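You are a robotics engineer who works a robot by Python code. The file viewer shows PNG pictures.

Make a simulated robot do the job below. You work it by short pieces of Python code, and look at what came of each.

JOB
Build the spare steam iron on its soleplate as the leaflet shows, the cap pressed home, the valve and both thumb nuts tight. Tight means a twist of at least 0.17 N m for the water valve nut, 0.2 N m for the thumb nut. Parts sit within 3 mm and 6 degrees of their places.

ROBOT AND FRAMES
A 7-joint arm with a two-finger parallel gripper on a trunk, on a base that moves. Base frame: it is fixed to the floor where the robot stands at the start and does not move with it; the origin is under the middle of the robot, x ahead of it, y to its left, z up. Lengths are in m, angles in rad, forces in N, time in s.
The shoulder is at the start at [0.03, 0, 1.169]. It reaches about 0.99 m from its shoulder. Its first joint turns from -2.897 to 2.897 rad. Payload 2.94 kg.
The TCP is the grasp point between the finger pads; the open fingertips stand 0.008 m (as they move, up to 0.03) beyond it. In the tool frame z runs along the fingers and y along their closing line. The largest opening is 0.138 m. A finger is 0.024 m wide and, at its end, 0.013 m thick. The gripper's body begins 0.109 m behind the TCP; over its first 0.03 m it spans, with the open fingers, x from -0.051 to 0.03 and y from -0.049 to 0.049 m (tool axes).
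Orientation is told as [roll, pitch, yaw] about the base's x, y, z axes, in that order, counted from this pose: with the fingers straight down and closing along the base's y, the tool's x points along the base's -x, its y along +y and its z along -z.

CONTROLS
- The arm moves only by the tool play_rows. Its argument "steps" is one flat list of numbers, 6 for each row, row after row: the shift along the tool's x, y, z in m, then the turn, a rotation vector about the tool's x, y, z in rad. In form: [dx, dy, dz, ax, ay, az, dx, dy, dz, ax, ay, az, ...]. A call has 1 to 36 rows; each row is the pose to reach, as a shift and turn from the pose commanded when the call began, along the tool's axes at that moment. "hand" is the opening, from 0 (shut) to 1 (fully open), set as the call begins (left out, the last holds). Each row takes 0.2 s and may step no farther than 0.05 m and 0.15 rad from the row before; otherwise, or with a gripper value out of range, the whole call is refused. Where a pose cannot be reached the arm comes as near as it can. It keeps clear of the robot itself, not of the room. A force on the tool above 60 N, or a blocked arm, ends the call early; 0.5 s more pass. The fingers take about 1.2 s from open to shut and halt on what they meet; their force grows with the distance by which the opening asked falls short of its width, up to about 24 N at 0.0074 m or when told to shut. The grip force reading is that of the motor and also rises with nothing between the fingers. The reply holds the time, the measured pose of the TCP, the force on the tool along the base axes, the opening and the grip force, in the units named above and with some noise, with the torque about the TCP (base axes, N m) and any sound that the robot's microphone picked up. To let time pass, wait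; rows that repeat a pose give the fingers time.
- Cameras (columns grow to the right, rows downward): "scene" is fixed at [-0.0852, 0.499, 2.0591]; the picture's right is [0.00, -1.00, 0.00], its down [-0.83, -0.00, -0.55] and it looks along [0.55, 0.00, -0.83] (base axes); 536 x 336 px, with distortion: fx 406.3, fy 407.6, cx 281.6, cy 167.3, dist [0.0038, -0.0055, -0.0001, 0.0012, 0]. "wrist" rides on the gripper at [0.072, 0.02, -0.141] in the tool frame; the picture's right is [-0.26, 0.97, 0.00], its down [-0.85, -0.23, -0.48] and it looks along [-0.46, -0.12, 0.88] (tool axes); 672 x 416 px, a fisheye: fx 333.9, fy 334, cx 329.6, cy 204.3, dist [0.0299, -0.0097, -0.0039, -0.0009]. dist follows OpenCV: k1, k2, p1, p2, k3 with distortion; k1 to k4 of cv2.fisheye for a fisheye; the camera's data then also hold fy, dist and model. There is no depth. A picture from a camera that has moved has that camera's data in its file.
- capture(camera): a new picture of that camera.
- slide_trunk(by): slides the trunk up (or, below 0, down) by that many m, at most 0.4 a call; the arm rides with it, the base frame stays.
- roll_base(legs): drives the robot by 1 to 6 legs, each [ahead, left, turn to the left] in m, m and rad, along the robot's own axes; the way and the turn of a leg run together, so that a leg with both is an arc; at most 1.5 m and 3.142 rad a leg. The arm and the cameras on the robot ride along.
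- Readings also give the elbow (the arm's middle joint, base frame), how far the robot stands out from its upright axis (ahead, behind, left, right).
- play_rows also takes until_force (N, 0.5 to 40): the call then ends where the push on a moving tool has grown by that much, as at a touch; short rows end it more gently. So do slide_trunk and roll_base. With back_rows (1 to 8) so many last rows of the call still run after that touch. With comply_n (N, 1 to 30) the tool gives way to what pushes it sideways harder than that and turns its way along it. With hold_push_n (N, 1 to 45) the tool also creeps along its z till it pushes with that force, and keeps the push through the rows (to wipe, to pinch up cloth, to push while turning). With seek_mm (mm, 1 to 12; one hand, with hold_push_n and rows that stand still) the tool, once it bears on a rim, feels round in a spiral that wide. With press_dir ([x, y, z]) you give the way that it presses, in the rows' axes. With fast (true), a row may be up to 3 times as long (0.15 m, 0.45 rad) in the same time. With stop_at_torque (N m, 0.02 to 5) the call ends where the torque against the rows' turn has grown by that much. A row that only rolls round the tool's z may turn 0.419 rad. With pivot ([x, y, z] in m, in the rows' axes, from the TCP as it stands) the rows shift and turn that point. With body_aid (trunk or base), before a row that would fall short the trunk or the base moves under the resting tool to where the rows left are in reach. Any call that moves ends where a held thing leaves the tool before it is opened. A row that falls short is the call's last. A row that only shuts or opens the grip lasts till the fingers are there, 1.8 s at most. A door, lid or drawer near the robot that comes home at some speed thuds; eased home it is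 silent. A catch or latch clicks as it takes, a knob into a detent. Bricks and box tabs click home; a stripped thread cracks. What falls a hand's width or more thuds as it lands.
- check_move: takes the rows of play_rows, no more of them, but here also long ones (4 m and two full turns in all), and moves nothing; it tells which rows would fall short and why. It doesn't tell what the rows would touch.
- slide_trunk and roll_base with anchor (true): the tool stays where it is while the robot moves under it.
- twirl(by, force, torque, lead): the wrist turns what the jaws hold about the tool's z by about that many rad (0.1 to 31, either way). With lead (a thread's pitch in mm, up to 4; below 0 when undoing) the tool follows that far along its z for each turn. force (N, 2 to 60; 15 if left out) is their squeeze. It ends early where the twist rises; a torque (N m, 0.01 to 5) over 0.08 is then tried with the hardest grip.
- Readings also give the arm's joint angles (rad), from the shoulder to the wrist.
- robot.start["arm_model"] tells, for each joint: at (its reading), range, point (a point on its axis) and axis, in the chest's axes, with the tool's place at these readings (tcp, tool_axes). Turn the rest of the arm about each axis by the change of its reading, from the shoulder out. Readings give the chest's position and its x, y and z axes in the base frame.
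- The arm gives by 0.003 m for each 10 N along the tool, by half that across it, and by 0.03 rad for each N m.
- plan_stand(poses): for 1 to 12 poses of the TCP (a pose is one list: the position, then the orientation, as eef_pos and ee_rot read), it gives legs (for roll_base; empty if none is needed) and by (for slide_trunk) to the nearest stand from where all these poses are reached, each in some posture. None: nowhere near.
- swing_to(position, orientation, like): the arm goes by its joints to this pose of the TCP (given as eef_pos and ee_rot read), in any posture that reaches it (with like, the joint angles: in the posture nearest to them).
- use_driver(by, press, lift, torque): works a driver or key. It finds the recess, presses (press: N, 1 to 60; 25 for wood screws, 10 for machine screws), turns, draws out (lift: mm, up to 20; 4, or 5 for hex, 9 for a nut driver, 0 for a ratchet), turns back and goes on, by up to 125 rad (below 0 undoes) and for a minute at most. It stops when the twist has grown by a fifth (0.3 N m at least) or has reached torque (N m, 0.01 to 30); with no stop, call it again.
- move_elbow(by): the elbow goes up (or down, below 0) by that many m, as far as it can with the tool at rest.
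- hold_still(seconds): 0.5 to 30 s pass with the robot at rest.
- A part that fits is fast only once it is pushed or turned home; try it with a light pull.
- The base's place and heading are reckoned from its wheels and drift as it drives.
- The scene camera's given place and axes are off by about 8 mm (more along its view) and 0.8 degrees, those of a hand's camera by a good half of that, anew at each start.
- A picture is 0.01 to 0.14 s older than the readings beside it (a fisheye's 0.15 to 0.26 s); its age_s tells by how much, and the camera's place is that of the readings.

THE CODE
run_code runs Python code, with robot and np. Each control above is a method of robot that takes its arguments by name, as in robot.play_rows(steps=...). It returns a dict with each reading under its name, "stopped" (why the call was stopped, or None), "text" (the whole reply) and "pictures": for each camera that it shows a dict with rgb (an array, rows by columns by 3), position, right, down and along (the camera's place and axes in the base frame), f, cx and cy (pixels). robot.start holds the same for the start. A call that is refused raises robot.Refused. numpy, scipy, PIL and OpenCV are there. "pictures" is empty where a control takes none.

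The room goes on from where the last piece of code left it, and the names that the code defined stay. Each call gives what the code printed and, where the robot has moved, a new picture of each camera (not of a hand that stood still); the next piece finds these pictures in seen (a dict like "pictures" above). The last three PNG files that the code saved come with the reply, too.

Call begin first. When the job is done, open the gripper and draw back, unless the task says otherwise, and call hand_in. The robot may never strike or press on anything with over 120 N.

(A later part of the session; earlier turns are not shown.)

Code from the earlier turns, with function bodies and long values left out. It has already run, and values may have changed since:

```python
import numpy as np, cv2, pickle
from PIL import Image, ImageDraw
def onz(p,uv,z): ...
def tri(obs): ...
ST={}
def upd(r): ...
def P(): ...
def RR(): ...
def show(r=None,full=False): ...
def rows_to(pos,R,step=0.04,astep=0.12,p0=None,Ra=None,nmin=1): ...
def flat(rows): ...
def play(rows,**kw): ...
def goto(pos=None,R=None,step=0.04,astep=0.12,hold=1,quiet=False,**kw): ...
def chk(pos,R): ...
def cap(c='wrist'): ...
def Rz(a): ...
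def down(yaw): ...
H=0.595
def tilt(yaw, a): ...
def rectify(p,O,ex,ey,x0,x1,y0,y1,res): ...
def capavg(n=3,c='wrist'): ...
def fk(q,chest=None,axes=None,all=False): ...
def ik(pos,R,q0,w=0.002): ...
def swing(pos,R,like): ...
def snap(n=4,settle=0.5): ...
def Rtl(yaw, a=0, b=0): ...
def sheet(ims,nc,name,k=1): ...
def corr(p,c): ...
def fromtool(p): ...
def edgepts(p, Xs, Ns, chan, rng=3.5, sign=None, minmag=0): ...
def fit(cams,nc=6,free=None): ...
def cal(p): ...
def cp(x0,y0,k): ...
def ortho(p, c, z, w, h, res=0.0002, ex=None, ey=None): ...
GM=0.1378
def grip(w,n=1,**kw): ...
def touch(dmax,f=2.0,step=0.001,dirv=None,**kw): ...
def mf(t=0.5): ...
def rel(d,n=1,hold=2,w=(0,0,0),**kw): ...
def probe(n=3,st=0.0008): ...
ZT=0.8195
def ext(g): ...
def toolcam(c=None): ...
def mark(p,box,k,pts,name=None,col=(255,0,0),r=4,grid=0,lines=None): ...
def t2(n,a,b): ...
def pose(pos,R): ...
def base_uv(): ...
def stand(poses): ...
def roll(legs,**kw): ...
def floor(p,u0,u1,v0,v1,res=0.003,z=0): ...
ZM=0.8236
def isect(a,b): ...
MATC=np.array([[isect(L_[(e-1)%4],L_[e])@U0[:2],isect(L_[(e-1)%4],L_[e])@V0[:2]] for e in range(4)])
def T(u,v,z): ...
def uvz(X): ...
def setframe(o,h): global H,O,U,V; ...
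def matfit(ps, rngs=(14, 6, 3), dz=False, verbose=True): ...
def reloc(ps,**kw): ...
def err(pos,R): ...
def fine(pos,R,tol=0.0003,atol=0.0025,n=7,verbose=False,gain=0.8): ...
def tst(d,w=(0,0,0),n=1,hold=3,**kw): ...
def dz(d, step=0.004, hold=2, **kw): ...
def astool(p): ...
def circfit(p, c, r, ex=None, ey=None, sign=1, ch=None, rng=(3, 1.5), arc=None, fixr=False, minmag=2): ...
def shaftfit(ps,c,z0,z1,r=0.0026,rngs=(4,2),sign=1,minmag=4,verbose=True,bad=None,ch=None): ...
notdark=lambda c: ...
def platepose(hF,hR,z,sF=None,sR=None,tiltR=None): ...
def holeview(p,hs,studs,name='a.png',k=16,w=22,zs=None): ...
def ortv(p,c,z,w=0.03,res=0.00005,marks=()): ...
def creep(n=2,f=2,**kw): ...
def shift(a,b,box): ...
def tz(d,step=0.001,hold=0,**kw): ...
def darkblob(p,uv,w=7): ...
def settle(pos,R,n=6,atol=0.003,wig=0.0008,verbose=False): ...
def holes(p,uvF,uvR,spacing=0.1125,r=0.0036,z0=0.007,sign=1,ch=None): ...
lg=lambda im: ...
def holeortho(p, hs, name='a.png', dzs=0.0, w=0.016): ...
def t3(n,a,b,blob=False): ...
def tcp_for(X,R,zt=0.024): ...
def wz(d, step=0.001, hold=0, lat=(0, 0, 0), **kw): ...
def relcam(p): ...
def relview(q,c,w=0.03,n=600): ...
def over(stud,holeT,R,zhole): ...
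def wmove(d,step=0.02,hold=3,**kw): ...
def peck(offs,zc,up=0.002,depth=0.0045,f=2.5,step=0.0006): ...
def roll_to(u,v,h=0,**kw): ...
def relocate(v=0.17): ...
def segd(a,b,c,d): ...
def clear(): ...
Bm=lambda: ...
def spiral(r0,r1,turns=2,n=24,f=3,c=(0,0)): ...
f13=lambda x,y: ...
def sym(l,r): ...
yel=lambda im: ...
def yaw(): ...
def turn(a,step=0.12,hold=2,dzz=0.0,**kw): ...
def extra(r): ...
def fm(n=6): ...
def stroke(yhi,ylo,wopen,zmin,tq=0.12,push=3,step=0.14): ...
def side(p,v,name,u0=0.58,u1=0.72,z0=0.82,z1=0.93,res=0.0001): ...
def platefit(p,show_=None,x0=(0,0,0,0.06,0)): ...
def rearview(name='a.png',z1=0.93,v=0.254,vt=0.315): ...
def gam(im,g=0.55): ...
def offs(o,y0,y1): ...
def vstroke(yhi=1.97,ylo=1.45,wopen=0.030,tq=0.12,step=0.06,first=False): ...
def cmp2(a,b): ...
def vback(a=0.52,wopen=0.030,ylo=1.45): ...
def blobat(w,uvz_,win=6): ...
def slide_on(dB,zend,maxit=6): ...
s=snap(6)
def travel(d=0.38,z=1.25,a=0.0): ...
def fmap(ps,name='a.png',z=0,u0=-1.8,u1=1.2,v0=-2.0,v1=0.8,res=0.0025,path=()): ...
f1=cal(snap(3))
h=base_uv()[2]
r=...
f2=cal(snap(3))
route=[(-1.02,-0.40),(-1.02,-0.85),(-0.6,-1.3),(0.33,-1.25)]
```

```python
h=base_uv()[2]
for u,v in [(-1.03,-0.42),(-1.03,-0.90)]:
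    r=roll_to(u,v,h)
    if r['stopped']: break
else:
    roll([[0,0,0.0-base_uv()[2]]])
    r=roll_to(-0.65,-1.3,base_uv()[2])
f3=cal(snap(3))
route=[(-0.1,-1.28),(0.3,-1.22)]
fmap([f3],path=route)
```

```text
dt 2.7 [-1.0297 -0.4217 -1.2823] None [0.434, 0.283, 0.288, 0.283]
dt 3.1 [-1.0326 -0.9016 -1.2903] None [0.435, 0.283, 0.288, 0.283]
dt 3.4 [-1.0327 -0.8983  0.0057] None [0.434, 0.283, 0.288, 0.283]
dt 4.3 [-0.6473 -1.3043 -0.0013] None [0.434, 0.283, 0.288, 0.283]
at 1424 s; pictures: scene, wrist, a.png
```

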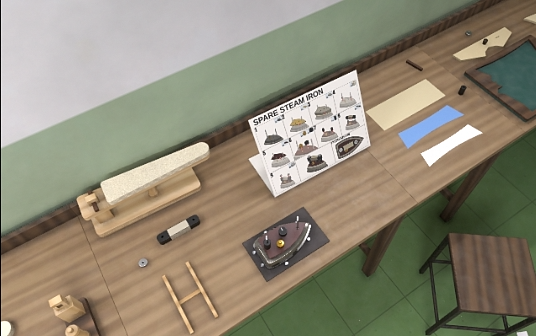

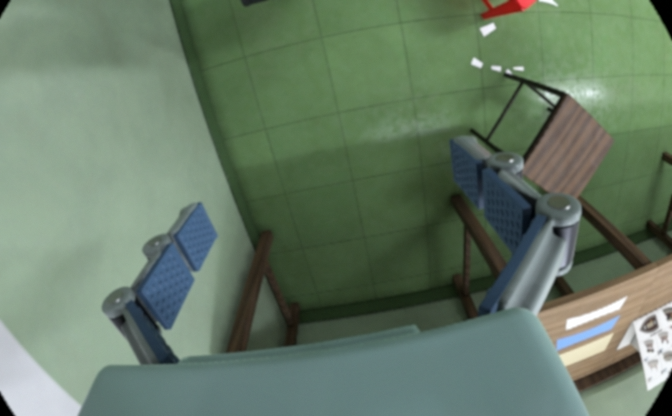

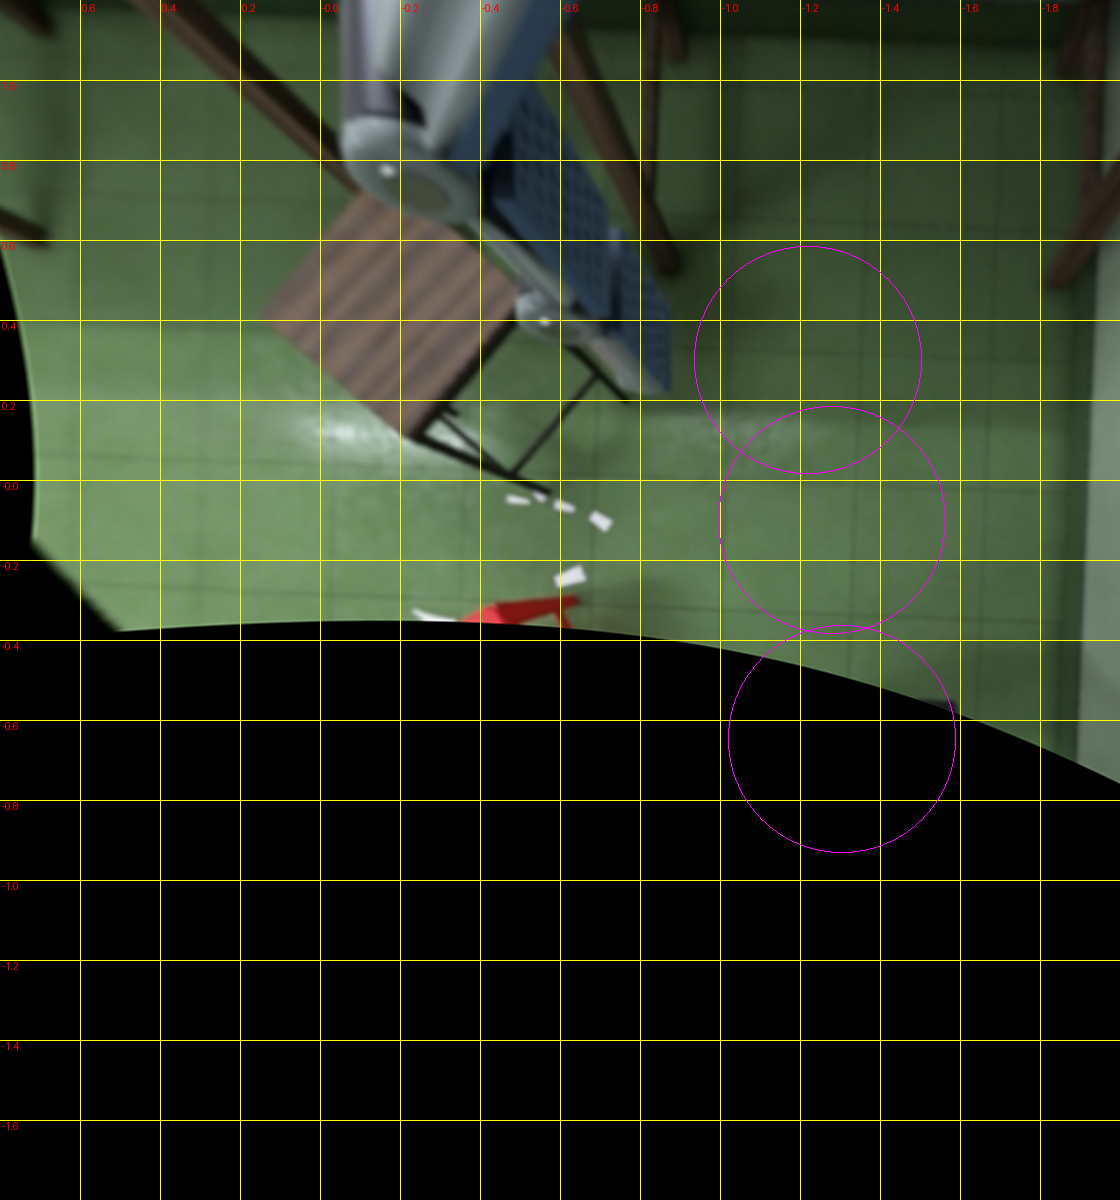

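```python
r=roll_to(0.12,-1.25,base_uv()[2])
f4=cal(snap(6))
fmap([f4],z=ZT,u0=0.3,u1=1.3,v0=-1.8,v1=-0.3,res=0.001)
```

```text
dt 4.2 [ 0.1345 -1.2515  0.0007] None [0.434, 0.283, 0.288, 0.283]
at 1429 s; pictures: scene, wrist, a.png
```

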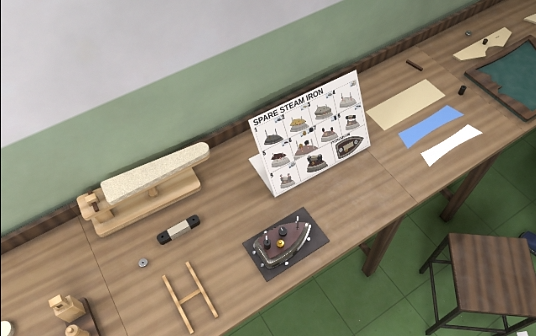

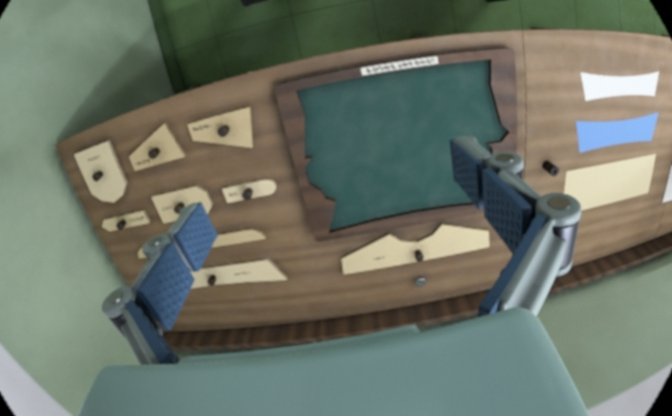

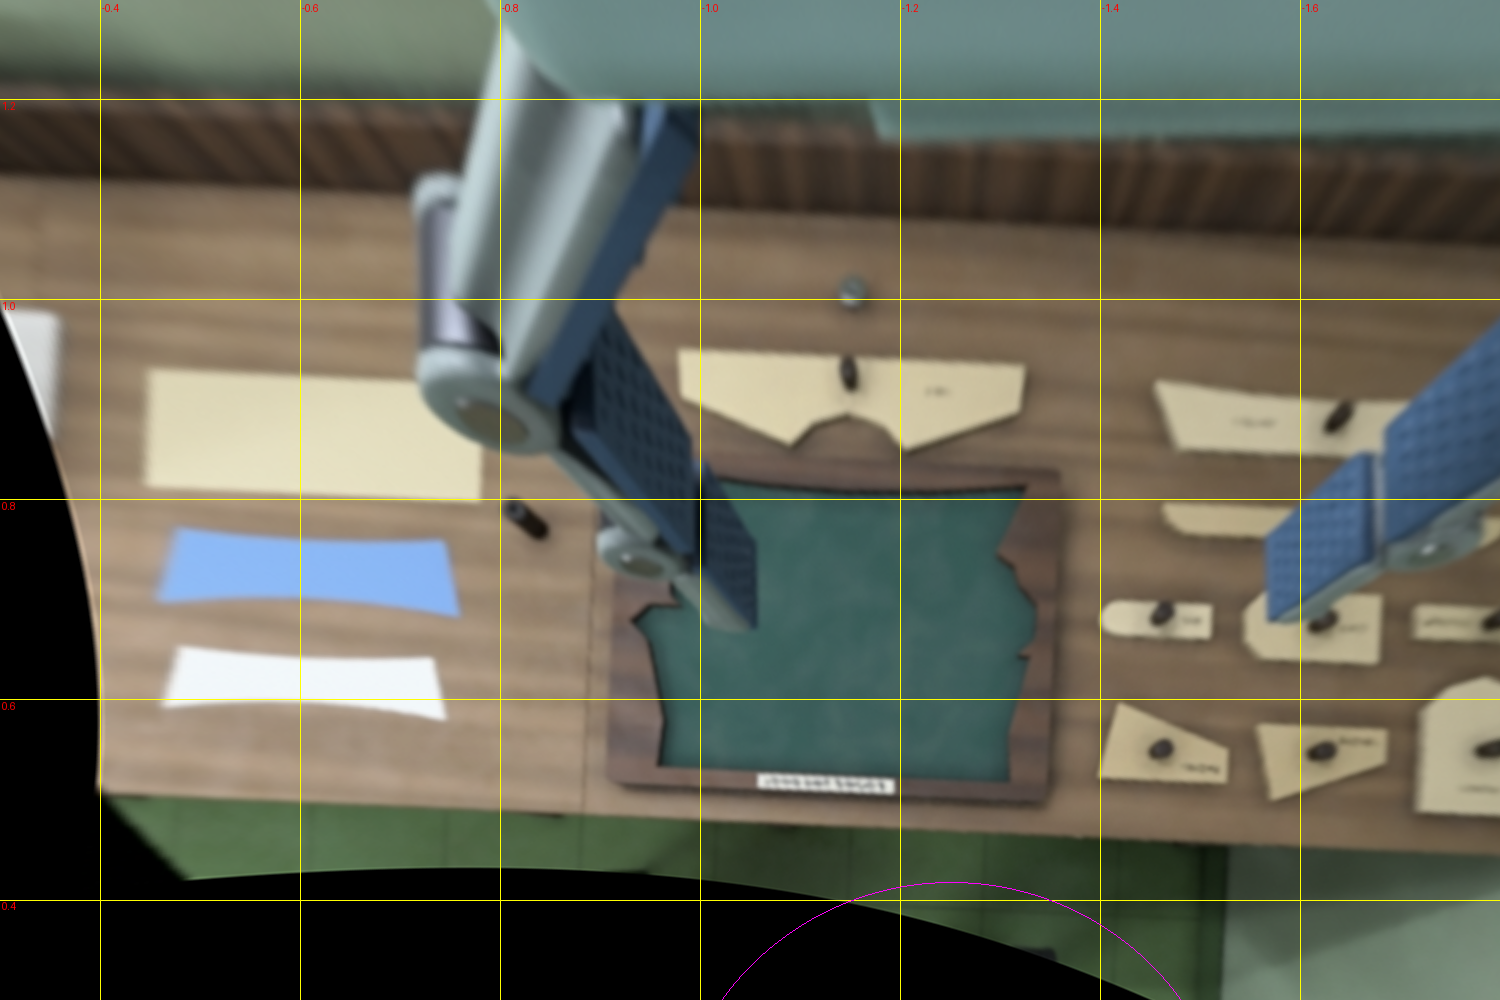

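```python
r=roll_to(0.27,-1.19,base_uv()[2])
Rn=Rtl(H-0.04,0.2)
print(chk(T(1.008,-1.152,0.852),Rn)[:300])
goto(T(0.88,-1.15,1.08),Rn,quiet=True)
goto(T(0.97,-1.15,0.96),Rn,step=0.02,quiet=True)
g1=cal(snap(8))
Image.fromarray(gam(ortv(g1,(1.008,-1.152),0.830,0.08,0.0001))).save('a.png')
print(ST['stands out'],ST['elbow'])
```

```text
dt 1.7 [ 0.2675 -1.1894 -0.0043] None [0.435, 0.283, 0.288, 0.283]
every row is in reach
[0.725, 0.283, 0.288, 0.283] [1.1533, -0.6568, 1.3771]
at 1435 s; pictures: scene, wrist, a.png
```

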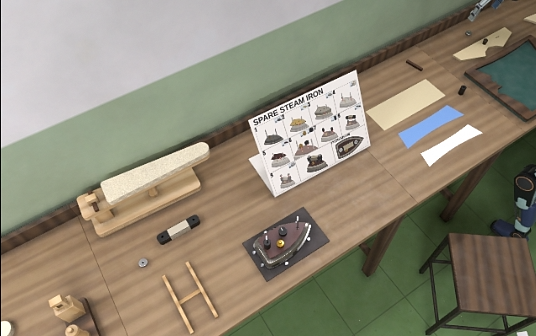

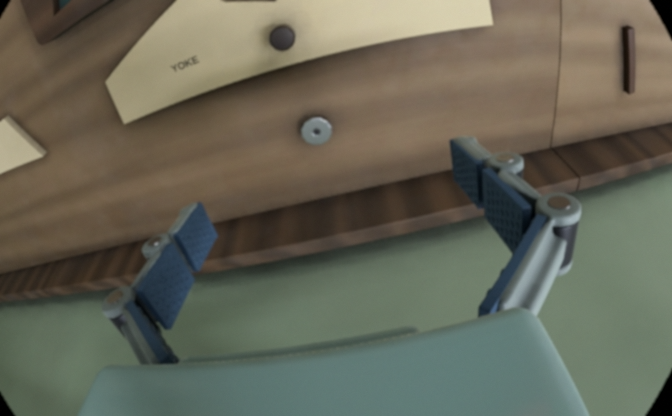

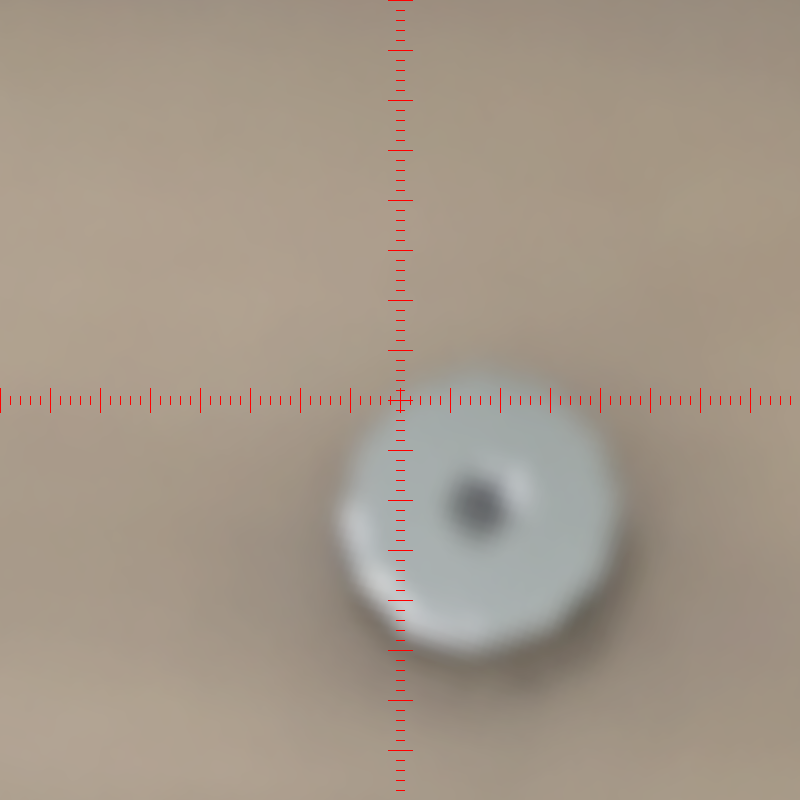

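```python
Rn=Rtl(H-0.04,0.1)
print(chk(T(0.995,-1.160,0.852),Rn)[:300])
grip(0.048)
goto(T(0.995,-1.160,0.885),Rn,step=0.01,until_force=3,quiet=True)
settle(T(0.995,-1.160,0.88),Rn,3)
s=snap(8); g2=cal(s); q=relcam(s); z=P()[2]; print(uvz(P()),ST['ee_rot'],ST['stands out'])
X,res=tri([(w,blobat(w,(0.9975,-1.160,0.83))) for w in (g1,g2)]); print(uvz(X),res)
Image.fromarray(np.hstack([gam(relview(q,[0,0,0.831-z],0.06)),gam(relview(q,[0,0,ZT-z],0.06))])).save('a.png')
```

```text
every row is in reach
settled; rot err [ 2.4 -2.  -1.6] res [ 0.7 -0.1  1. ]
[ 0.9943 -1.1601  0.8801] [-0.001, -0.097, 0.549] [0.764, 0.283, 0.288, 0.283]
[ 1.0079 -1.1633  0.8088] [array([-0.5,  0.1]), array([ 0.7, -0.1])]
at 1448 s; pictures: scene, wrist, a.png
```

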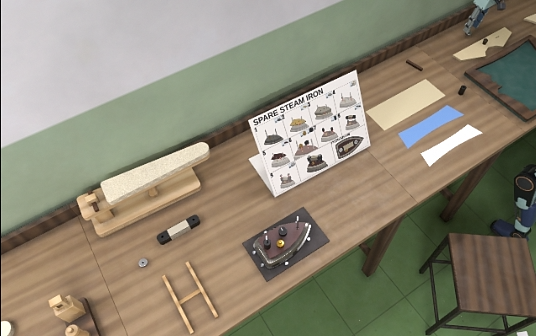

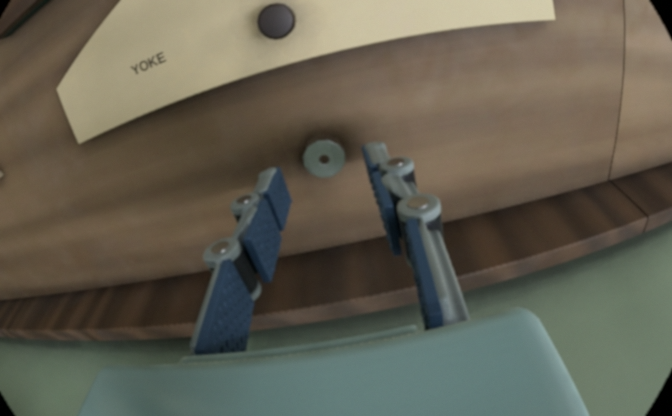

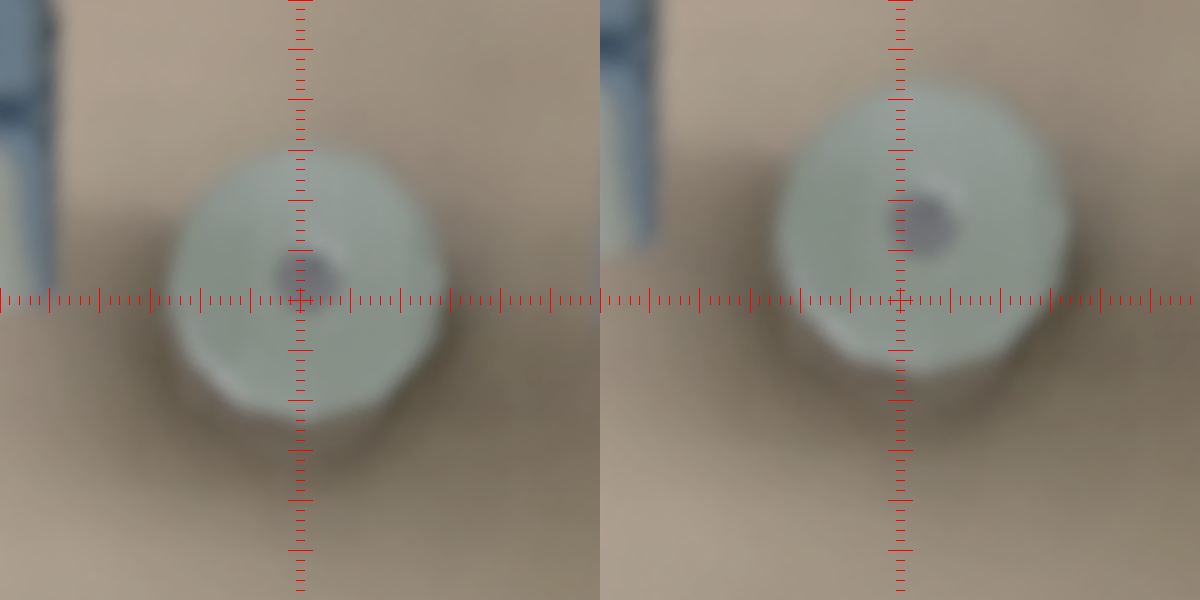

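```python
wmove([-0.0003,-0.0006,-0.02],step=0.005,until_force=3)
r=wz(0.02,0.001,until_force=2.5); zt2=P()[2]
wz(-0.002,0.001,hold=2)
r=grip(0.0,3); show(r); zg=P()[2]; print(zt2,zg)
wz(-0.03,0.005,hold=2)
s=snap(8); q=relcam(s)
Image.fromarray(gam(relview(q,[0,0,0.831-zg],0.05))).save('a.png')
```

```text
wz [ 0.9948 -1.1611  0.8509] F [-0.2, 0.0, 0.5] M [0.0, 0.05, -0.02] gap 0.048 stopped in row 13: the force on the tool changed by as much 
wz [ 0.9942 -1.1615  0.8522] F [-0.3, 0.03, -0.2] M [-0.05, -0.02, 0.04] gap 0.048 
t 1454.8 pos [1.4676, -0.4139, 0.852] rot [-0.001, -0.097, 0.549] F [-0.3, 0.3, 0.2] M [0.01, -0.01, -0.01] gap 0.0264 gf 23.5 stop None
    mean force: [0.09, 0.22, -0.22] | joints allow a turn about the tool's z of: [3.142, -3.491]
0.8509 0.852
wz [ 0.9929 -1.1609  0.8812] F [-0.14, -0.17, -0.32] M [0.02, 0.02, 0.01] gap 0.0264
at 1457 s; pictures: scene, wrist, a.png
```

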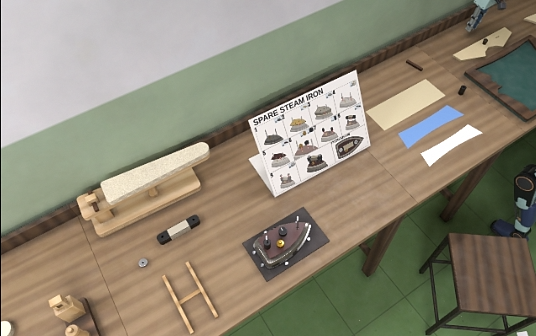

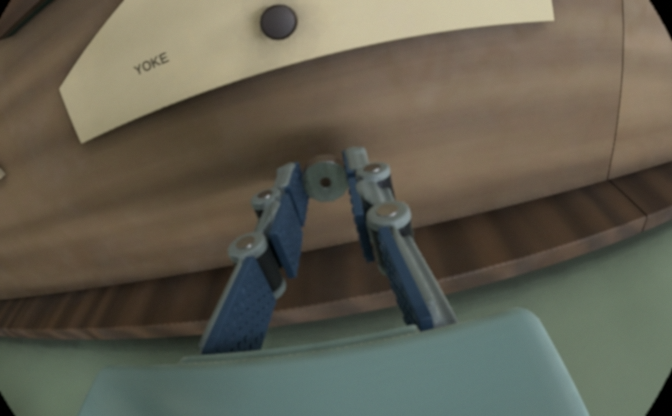

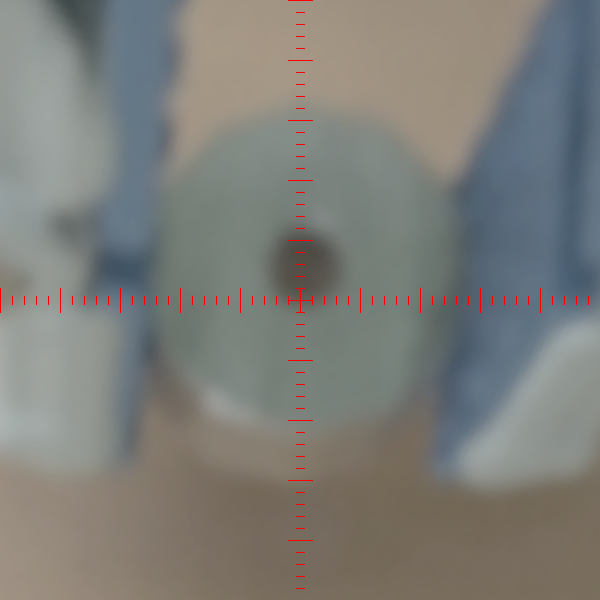

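```python
goto(T(0.95,-1.15,1.0),Rn,quiet=True)
Rr=Rtl(H+1.15,0.1)
goto(T(0.70,-0.88,1.02),Rtl(H+0.6,0.1),quiet=True)
print(chk(T(0.552,-0.60,0.852),Rr)[:200])
goto(T(0.552,-0.60,0.95),Rr,quiet=True)
s=cal(snap(4)); Image.fromarray(ortv(s,(0.552,-0.60),ZT,0.2,0.00025)).save('a.png')
```

```text
every row is in reach
at 1464 s; pictures: scene, wrist, a.png
```

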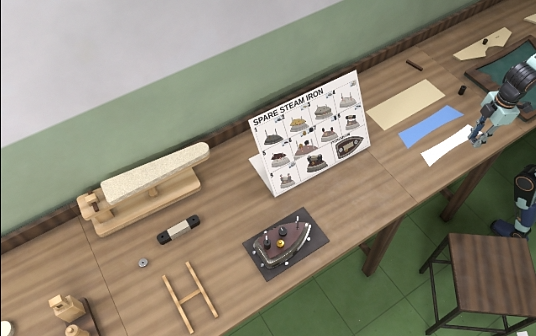

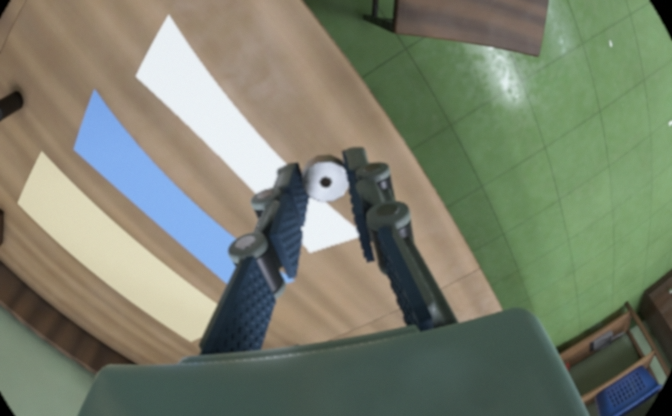

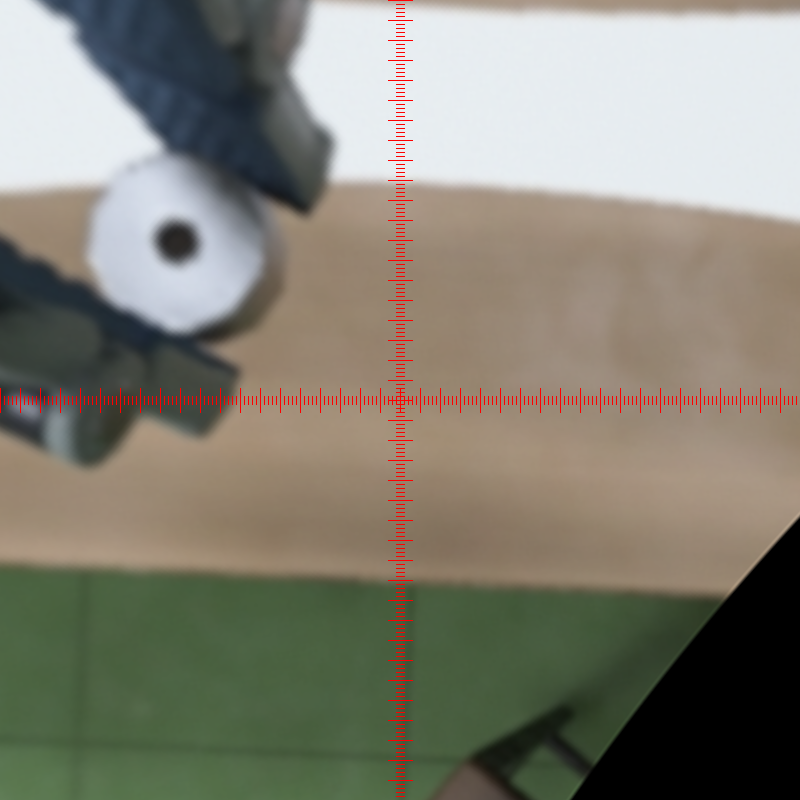

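```python
goto(T(0.560,-0.60,0.862),Rr,step=0.01,until_force=3,quiet=True)
r=wz(0.016,0.001,until_force=2.5)
grip(0.042,3)
wz(-0.06,0.01)
s=cal(snap(4)); A=ortv(s,(0.56,-0.60),0.83,0.1,0.00025)
Rq=down(H+0.65)
goto(T(0.70,-0.80,0.97),Rq,quiet=True)
goto(T(0.765,-0.845,0.93),Rq,step=0.02,quiet=True)
s=snap(8); q=relcam(s); z=P()[2]; print(uvz(P()))
Image.fromarray(np.hstack([gam(relview(q,[0,0,0.8555-z],0.08)),gam(relview(q,[0,0,ZT-z],0.08))])).save('a.png'); Image.fromarray(A).save('b.png')
```

```text
wz [ 0.5609 -0.6006  0.8524] F [-0.2, 0.1, 0.8] M [0.01, 0.01, 0.01] gap 0.0264 stopped in row 14: the force on the tool changed by as much 
wz [ 0.5602 -0.6007  0.912 ] F [0.2, 0.2, -0.1] M [-0.01, 0.01, 0.02] gap 0.0423 
[ 0.7651 -0.846   0.9297]
at 1478 s; pictures: scene, wrist, a.png, b.png
```

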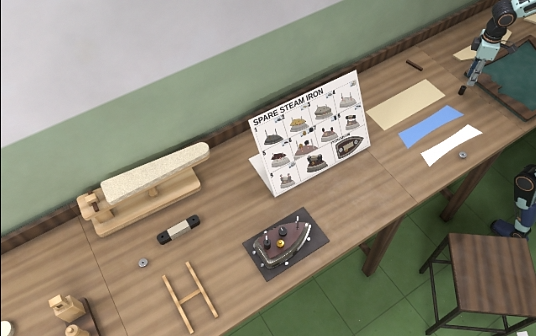

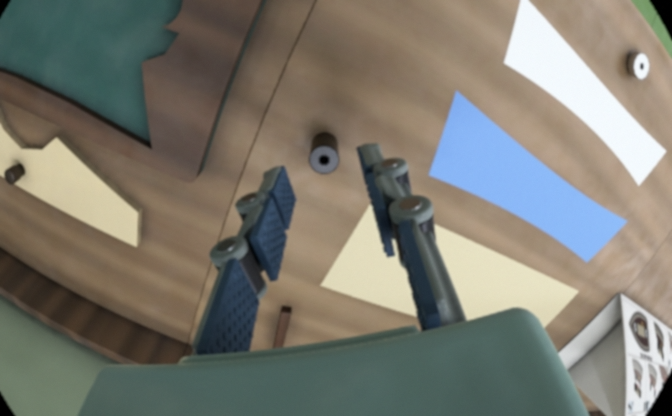

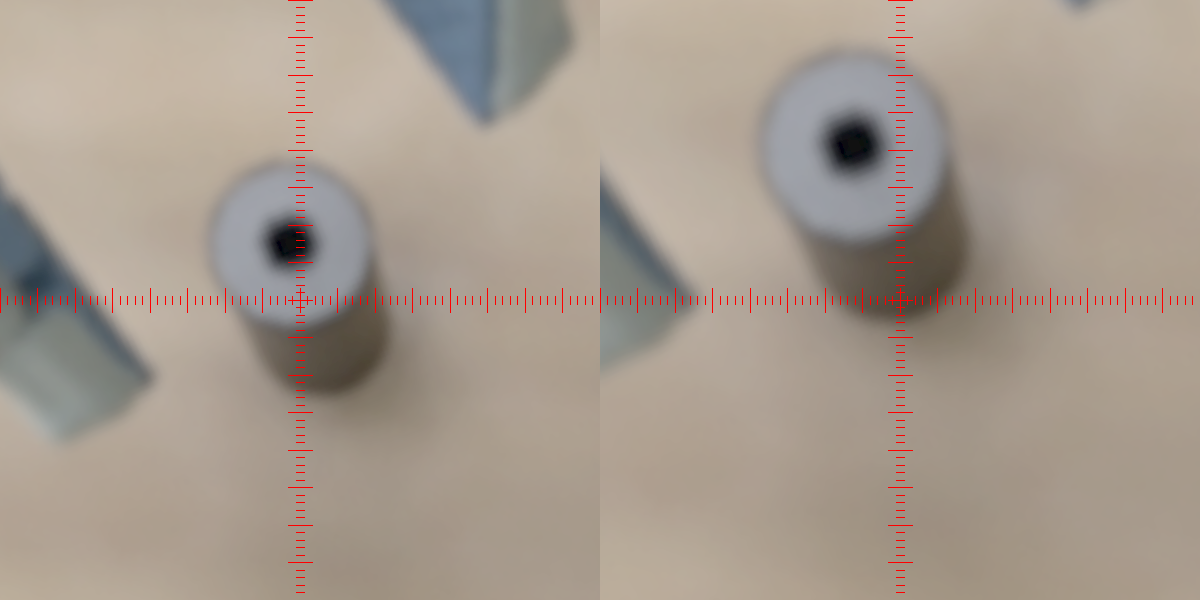

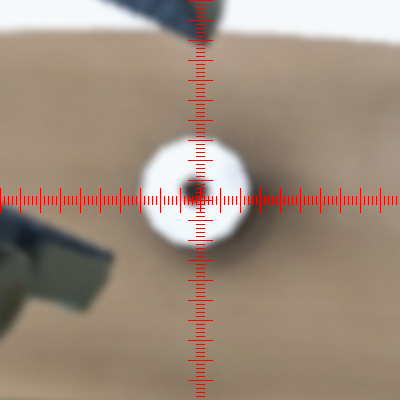

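```python
tg=uvz(P())[:2]+np.array([0.0076,0.0012])
goto(T(*tg,0.90),Rq,step=0.01,until_force=3,quiet=True)
goto(T(*tg,0.868),Rq,step=0.005,until_force=3,quiet=True)
settle(T(*tg,0.866),Rq,3)
r=grip(0.0,3); show(r); zg=P()[2]; Rg=RR(); print(mf(),zg)
wz(-0.03,0.005,hold=2)
s=snap(10); q=relcam(s)
Image.fromarray(np.hstack([gam(relview(q,[0,0,0.8555-zg],0.04)),gam(relview(q,[0,0,ZT-zg],0.04))])).save('a.png')
print(ST['ee_rot'],yaw())
```

```text
settled; rot err [-0.7 -1.9  2.3] res [-0.3  1.1  0. ]
t 1490.3 pos [1.1075, -0.2714, 0.8662] rot [0.002, 0.0, 1.235] F [0.3, -0.6, 0.0] M [-0.03, -0.01, 0.0] gap 0.0219 gf 23.8 stop None
    mean force: [-0.01, -0.03, -0.13] | joints allow a turn about the tool's z of: [3.665, -3.665]
[ 0.18  0.19 -0.24] 0.8662
wz [ 0.7728 -0.8438  0.8958] F [-0.21, -0.25, -0.11] M [0.0, -0.01, -0.01] gap 0.0219 
[0.002, 0.0, 1.235] 0.6477150557625793
at 1493 s; pictures: scene, wrist, a.png
```

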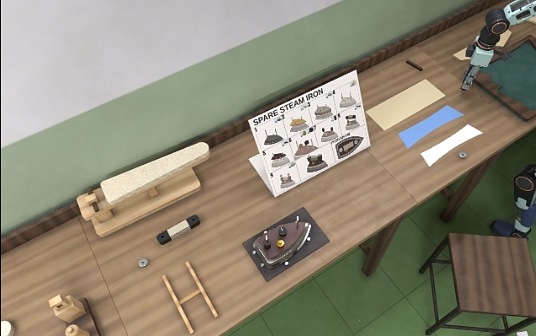

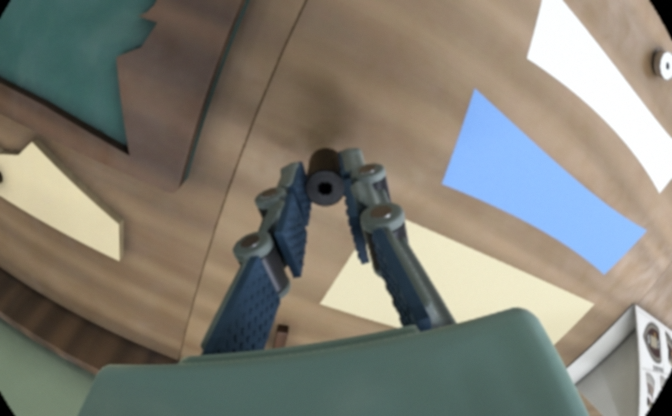

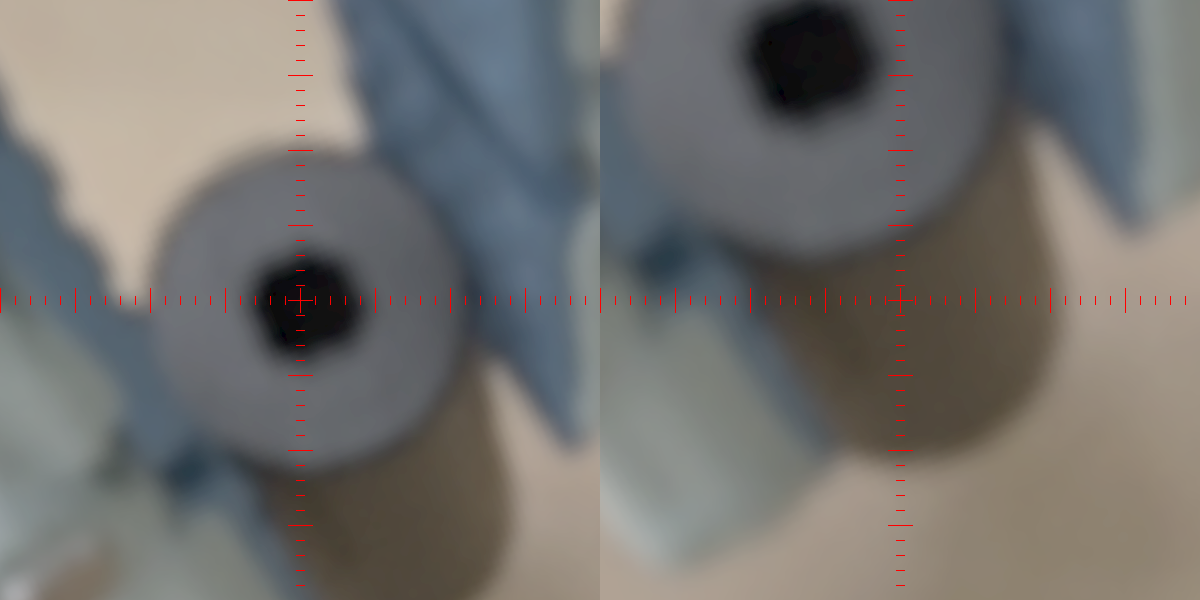

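```python
dB=zg-ZT
goto(T(0.72,-0.95,1.1),down(H+0.3),quiet=True); travel()
for u,v in [(0.10,-1.25),(-0.65,-1.3),(-1.03,-0.92)]:
    r=roll_to(u,v,base_uv()[2])
    if r['stopped']: break
f5=cal(snap(3))
fmap([f5],path=[(-1.03,-0.42),(-0.88,-0.2),(-0.6,0.0)]); print(ST['finger_gap'])
```

```text
dt 1.8 [ 0.0959 -1.2479 -0.0073] None [0.434, 0.283, 0.288, 0.283]
dt 4.1 [-0.6438 -1.3025 -0.0183] None [0.435, 0.283, 0.288, 0.283]
dt 3.9 [-1.028  -0.9266 -0.0193] None [0.435, 0.283, 0.287, 0.283]
0.0219
at 1507 s; pictures: scene, wrist, a.png
```

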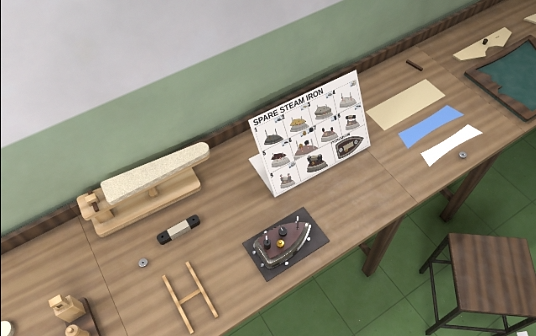

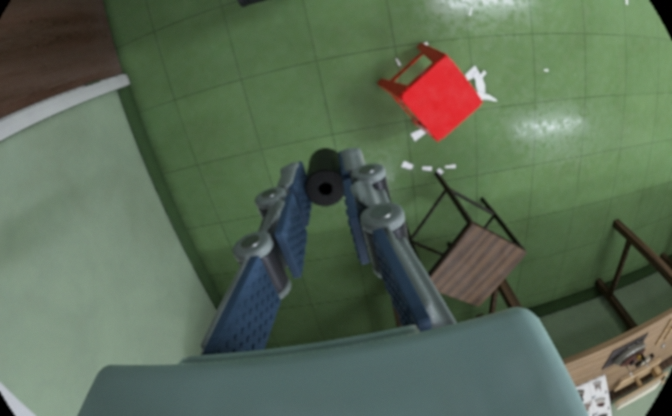

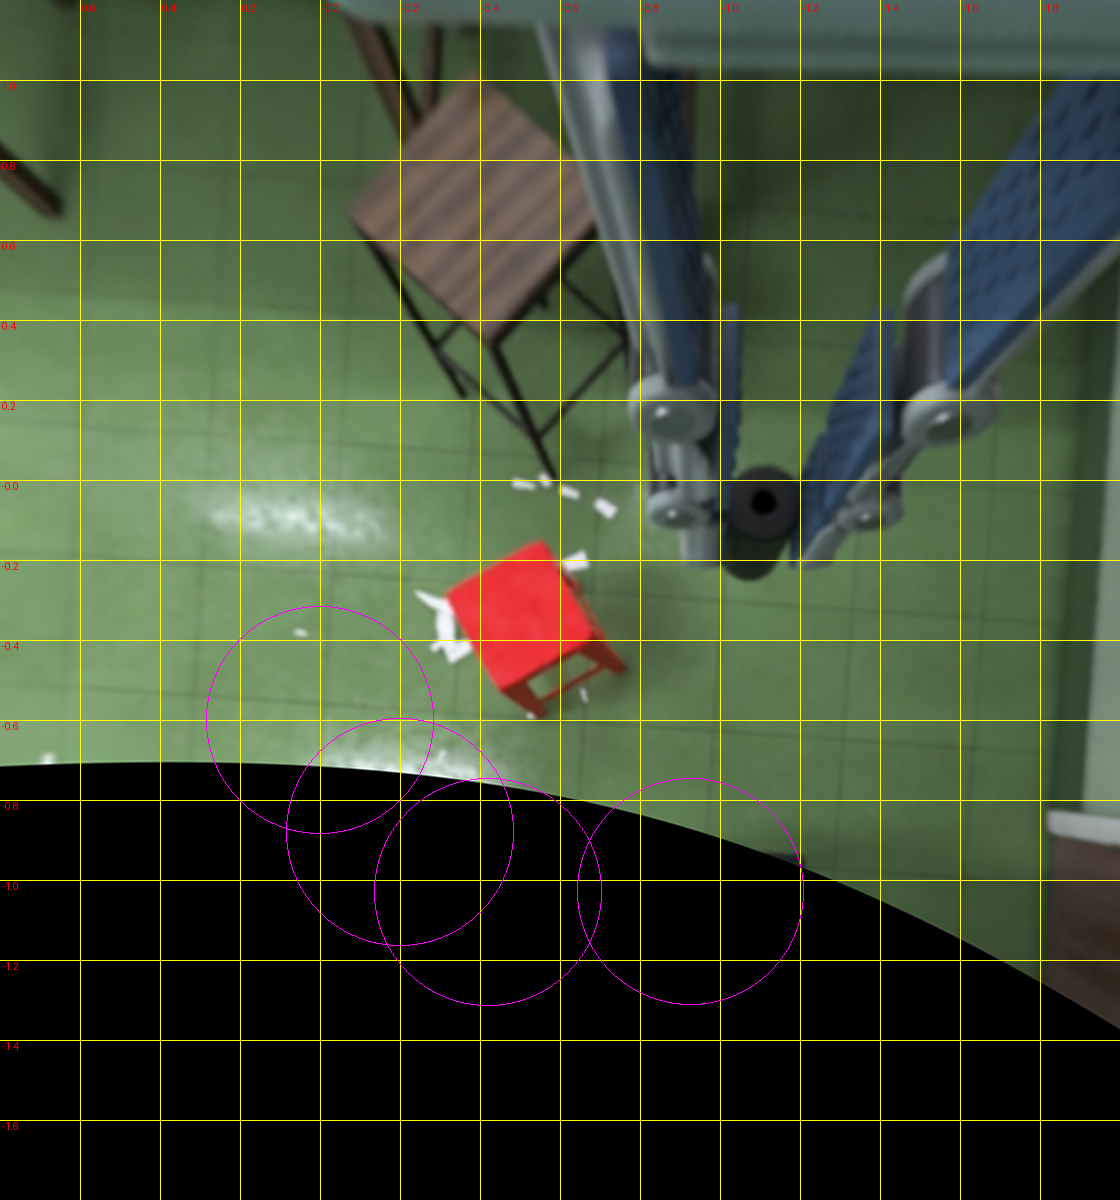

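```python
for u,v in [(-0.99,-0.42),(-0.835,-0.19),(-0.55,0.0),(0.15,0.08)]:
    r=roll_to(u,v,base_uv()[2])
    if r['stopped']: break
f6=cal(snap(4))
fmap([f6],z=ZT,u0=0.3,u1=1.3,v0=-0.8,v1=0.7,res=0.001); print(ST['finger_gap'])
```

```text
dt 4.9 [-0.9835 -0.4104 -0.0233] None [0.434, 0.283, 0.288, 0.283]
dt 2.8 [-0.8339 -0.193  -0.0293] None [0.435, 0.283, 0.288, 0.283]
dt 2.5 [-0.5476  0.0069 -0.0323] None [0.434, 0.283, 0.287, 0.283]
dt 3.9 [ 0.1593  0.0736 -0.0423] None [0.434, 0.283, 0.288, 0.283]
0.0219
at 1522 s; pictures: scene, wrist, a.png
```

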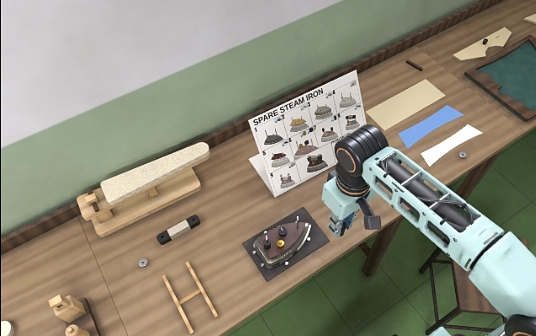

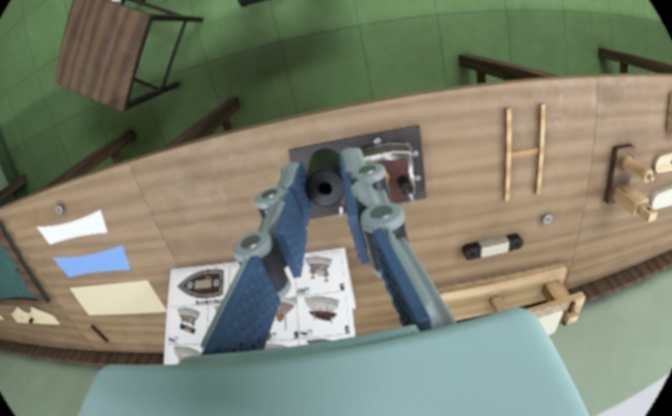

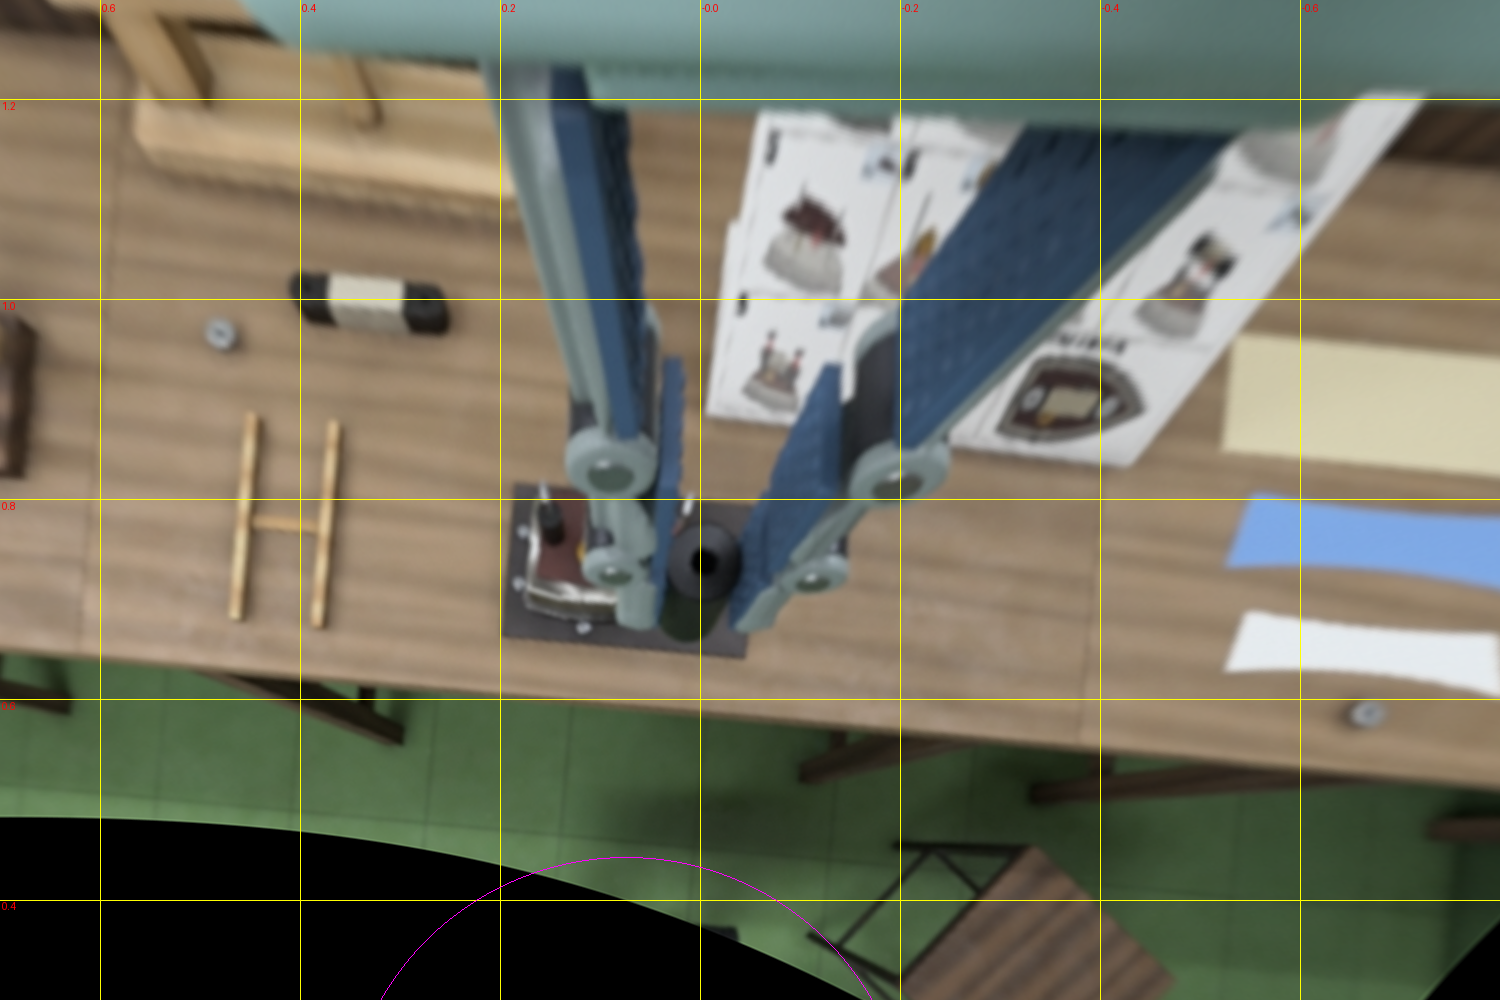

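```python
print(MATC,ZM)
cur=np.array([(0.663,0.198),(0.641,-0.046),(0.815,0.187),(0.953,0.472)])
cen=MATC.mean(0)
def corner(su,sv): return MATC[np.argmax((MATC-cen)@np.array([su,sv]))]
old=np.array([corner(-1,1),corner(-1,-1),corner(1,1),(0.841,0.5857)])
a=old-old.mean(0); b=cur-cur.mean(0)
th=np.arctan2(np.sum(a[:,0]*b[:,1]-a[:,1]*b[:,0]),np.sum(a*b)); Rm=np.array([[np.cos(th),-np.sin(th)],[np.sin(th),np.cos(th)]])
t=cur.mean(0)-Rm@old.mean(0); print(th,t,(old@Rm.T+t-cur).round(4))
setframe(T(t[0],t[1],0),H+th)
print(base_uv())
fmap([f6],z=ZT,u0=0.3,u1=1.3,v0=-0.8,v1=0.7,res=0.001)
```

```text
[[0.5728 0.0479]
 [0.5727 0.2931]
 [0.7256 0.2935]
 [0.7254 0.0481]] 0.8236
-0.07861333690444709 [ 0.0681 -0.0481] [[-0.001   0.0011]
 [ 0.0019  0.0007]
 [-0.0005  0.0005]
 [-0.0005 -0.0023]]
[0.0817 0.1285 0.0363]
at 1522 s; pictures: a.png
```

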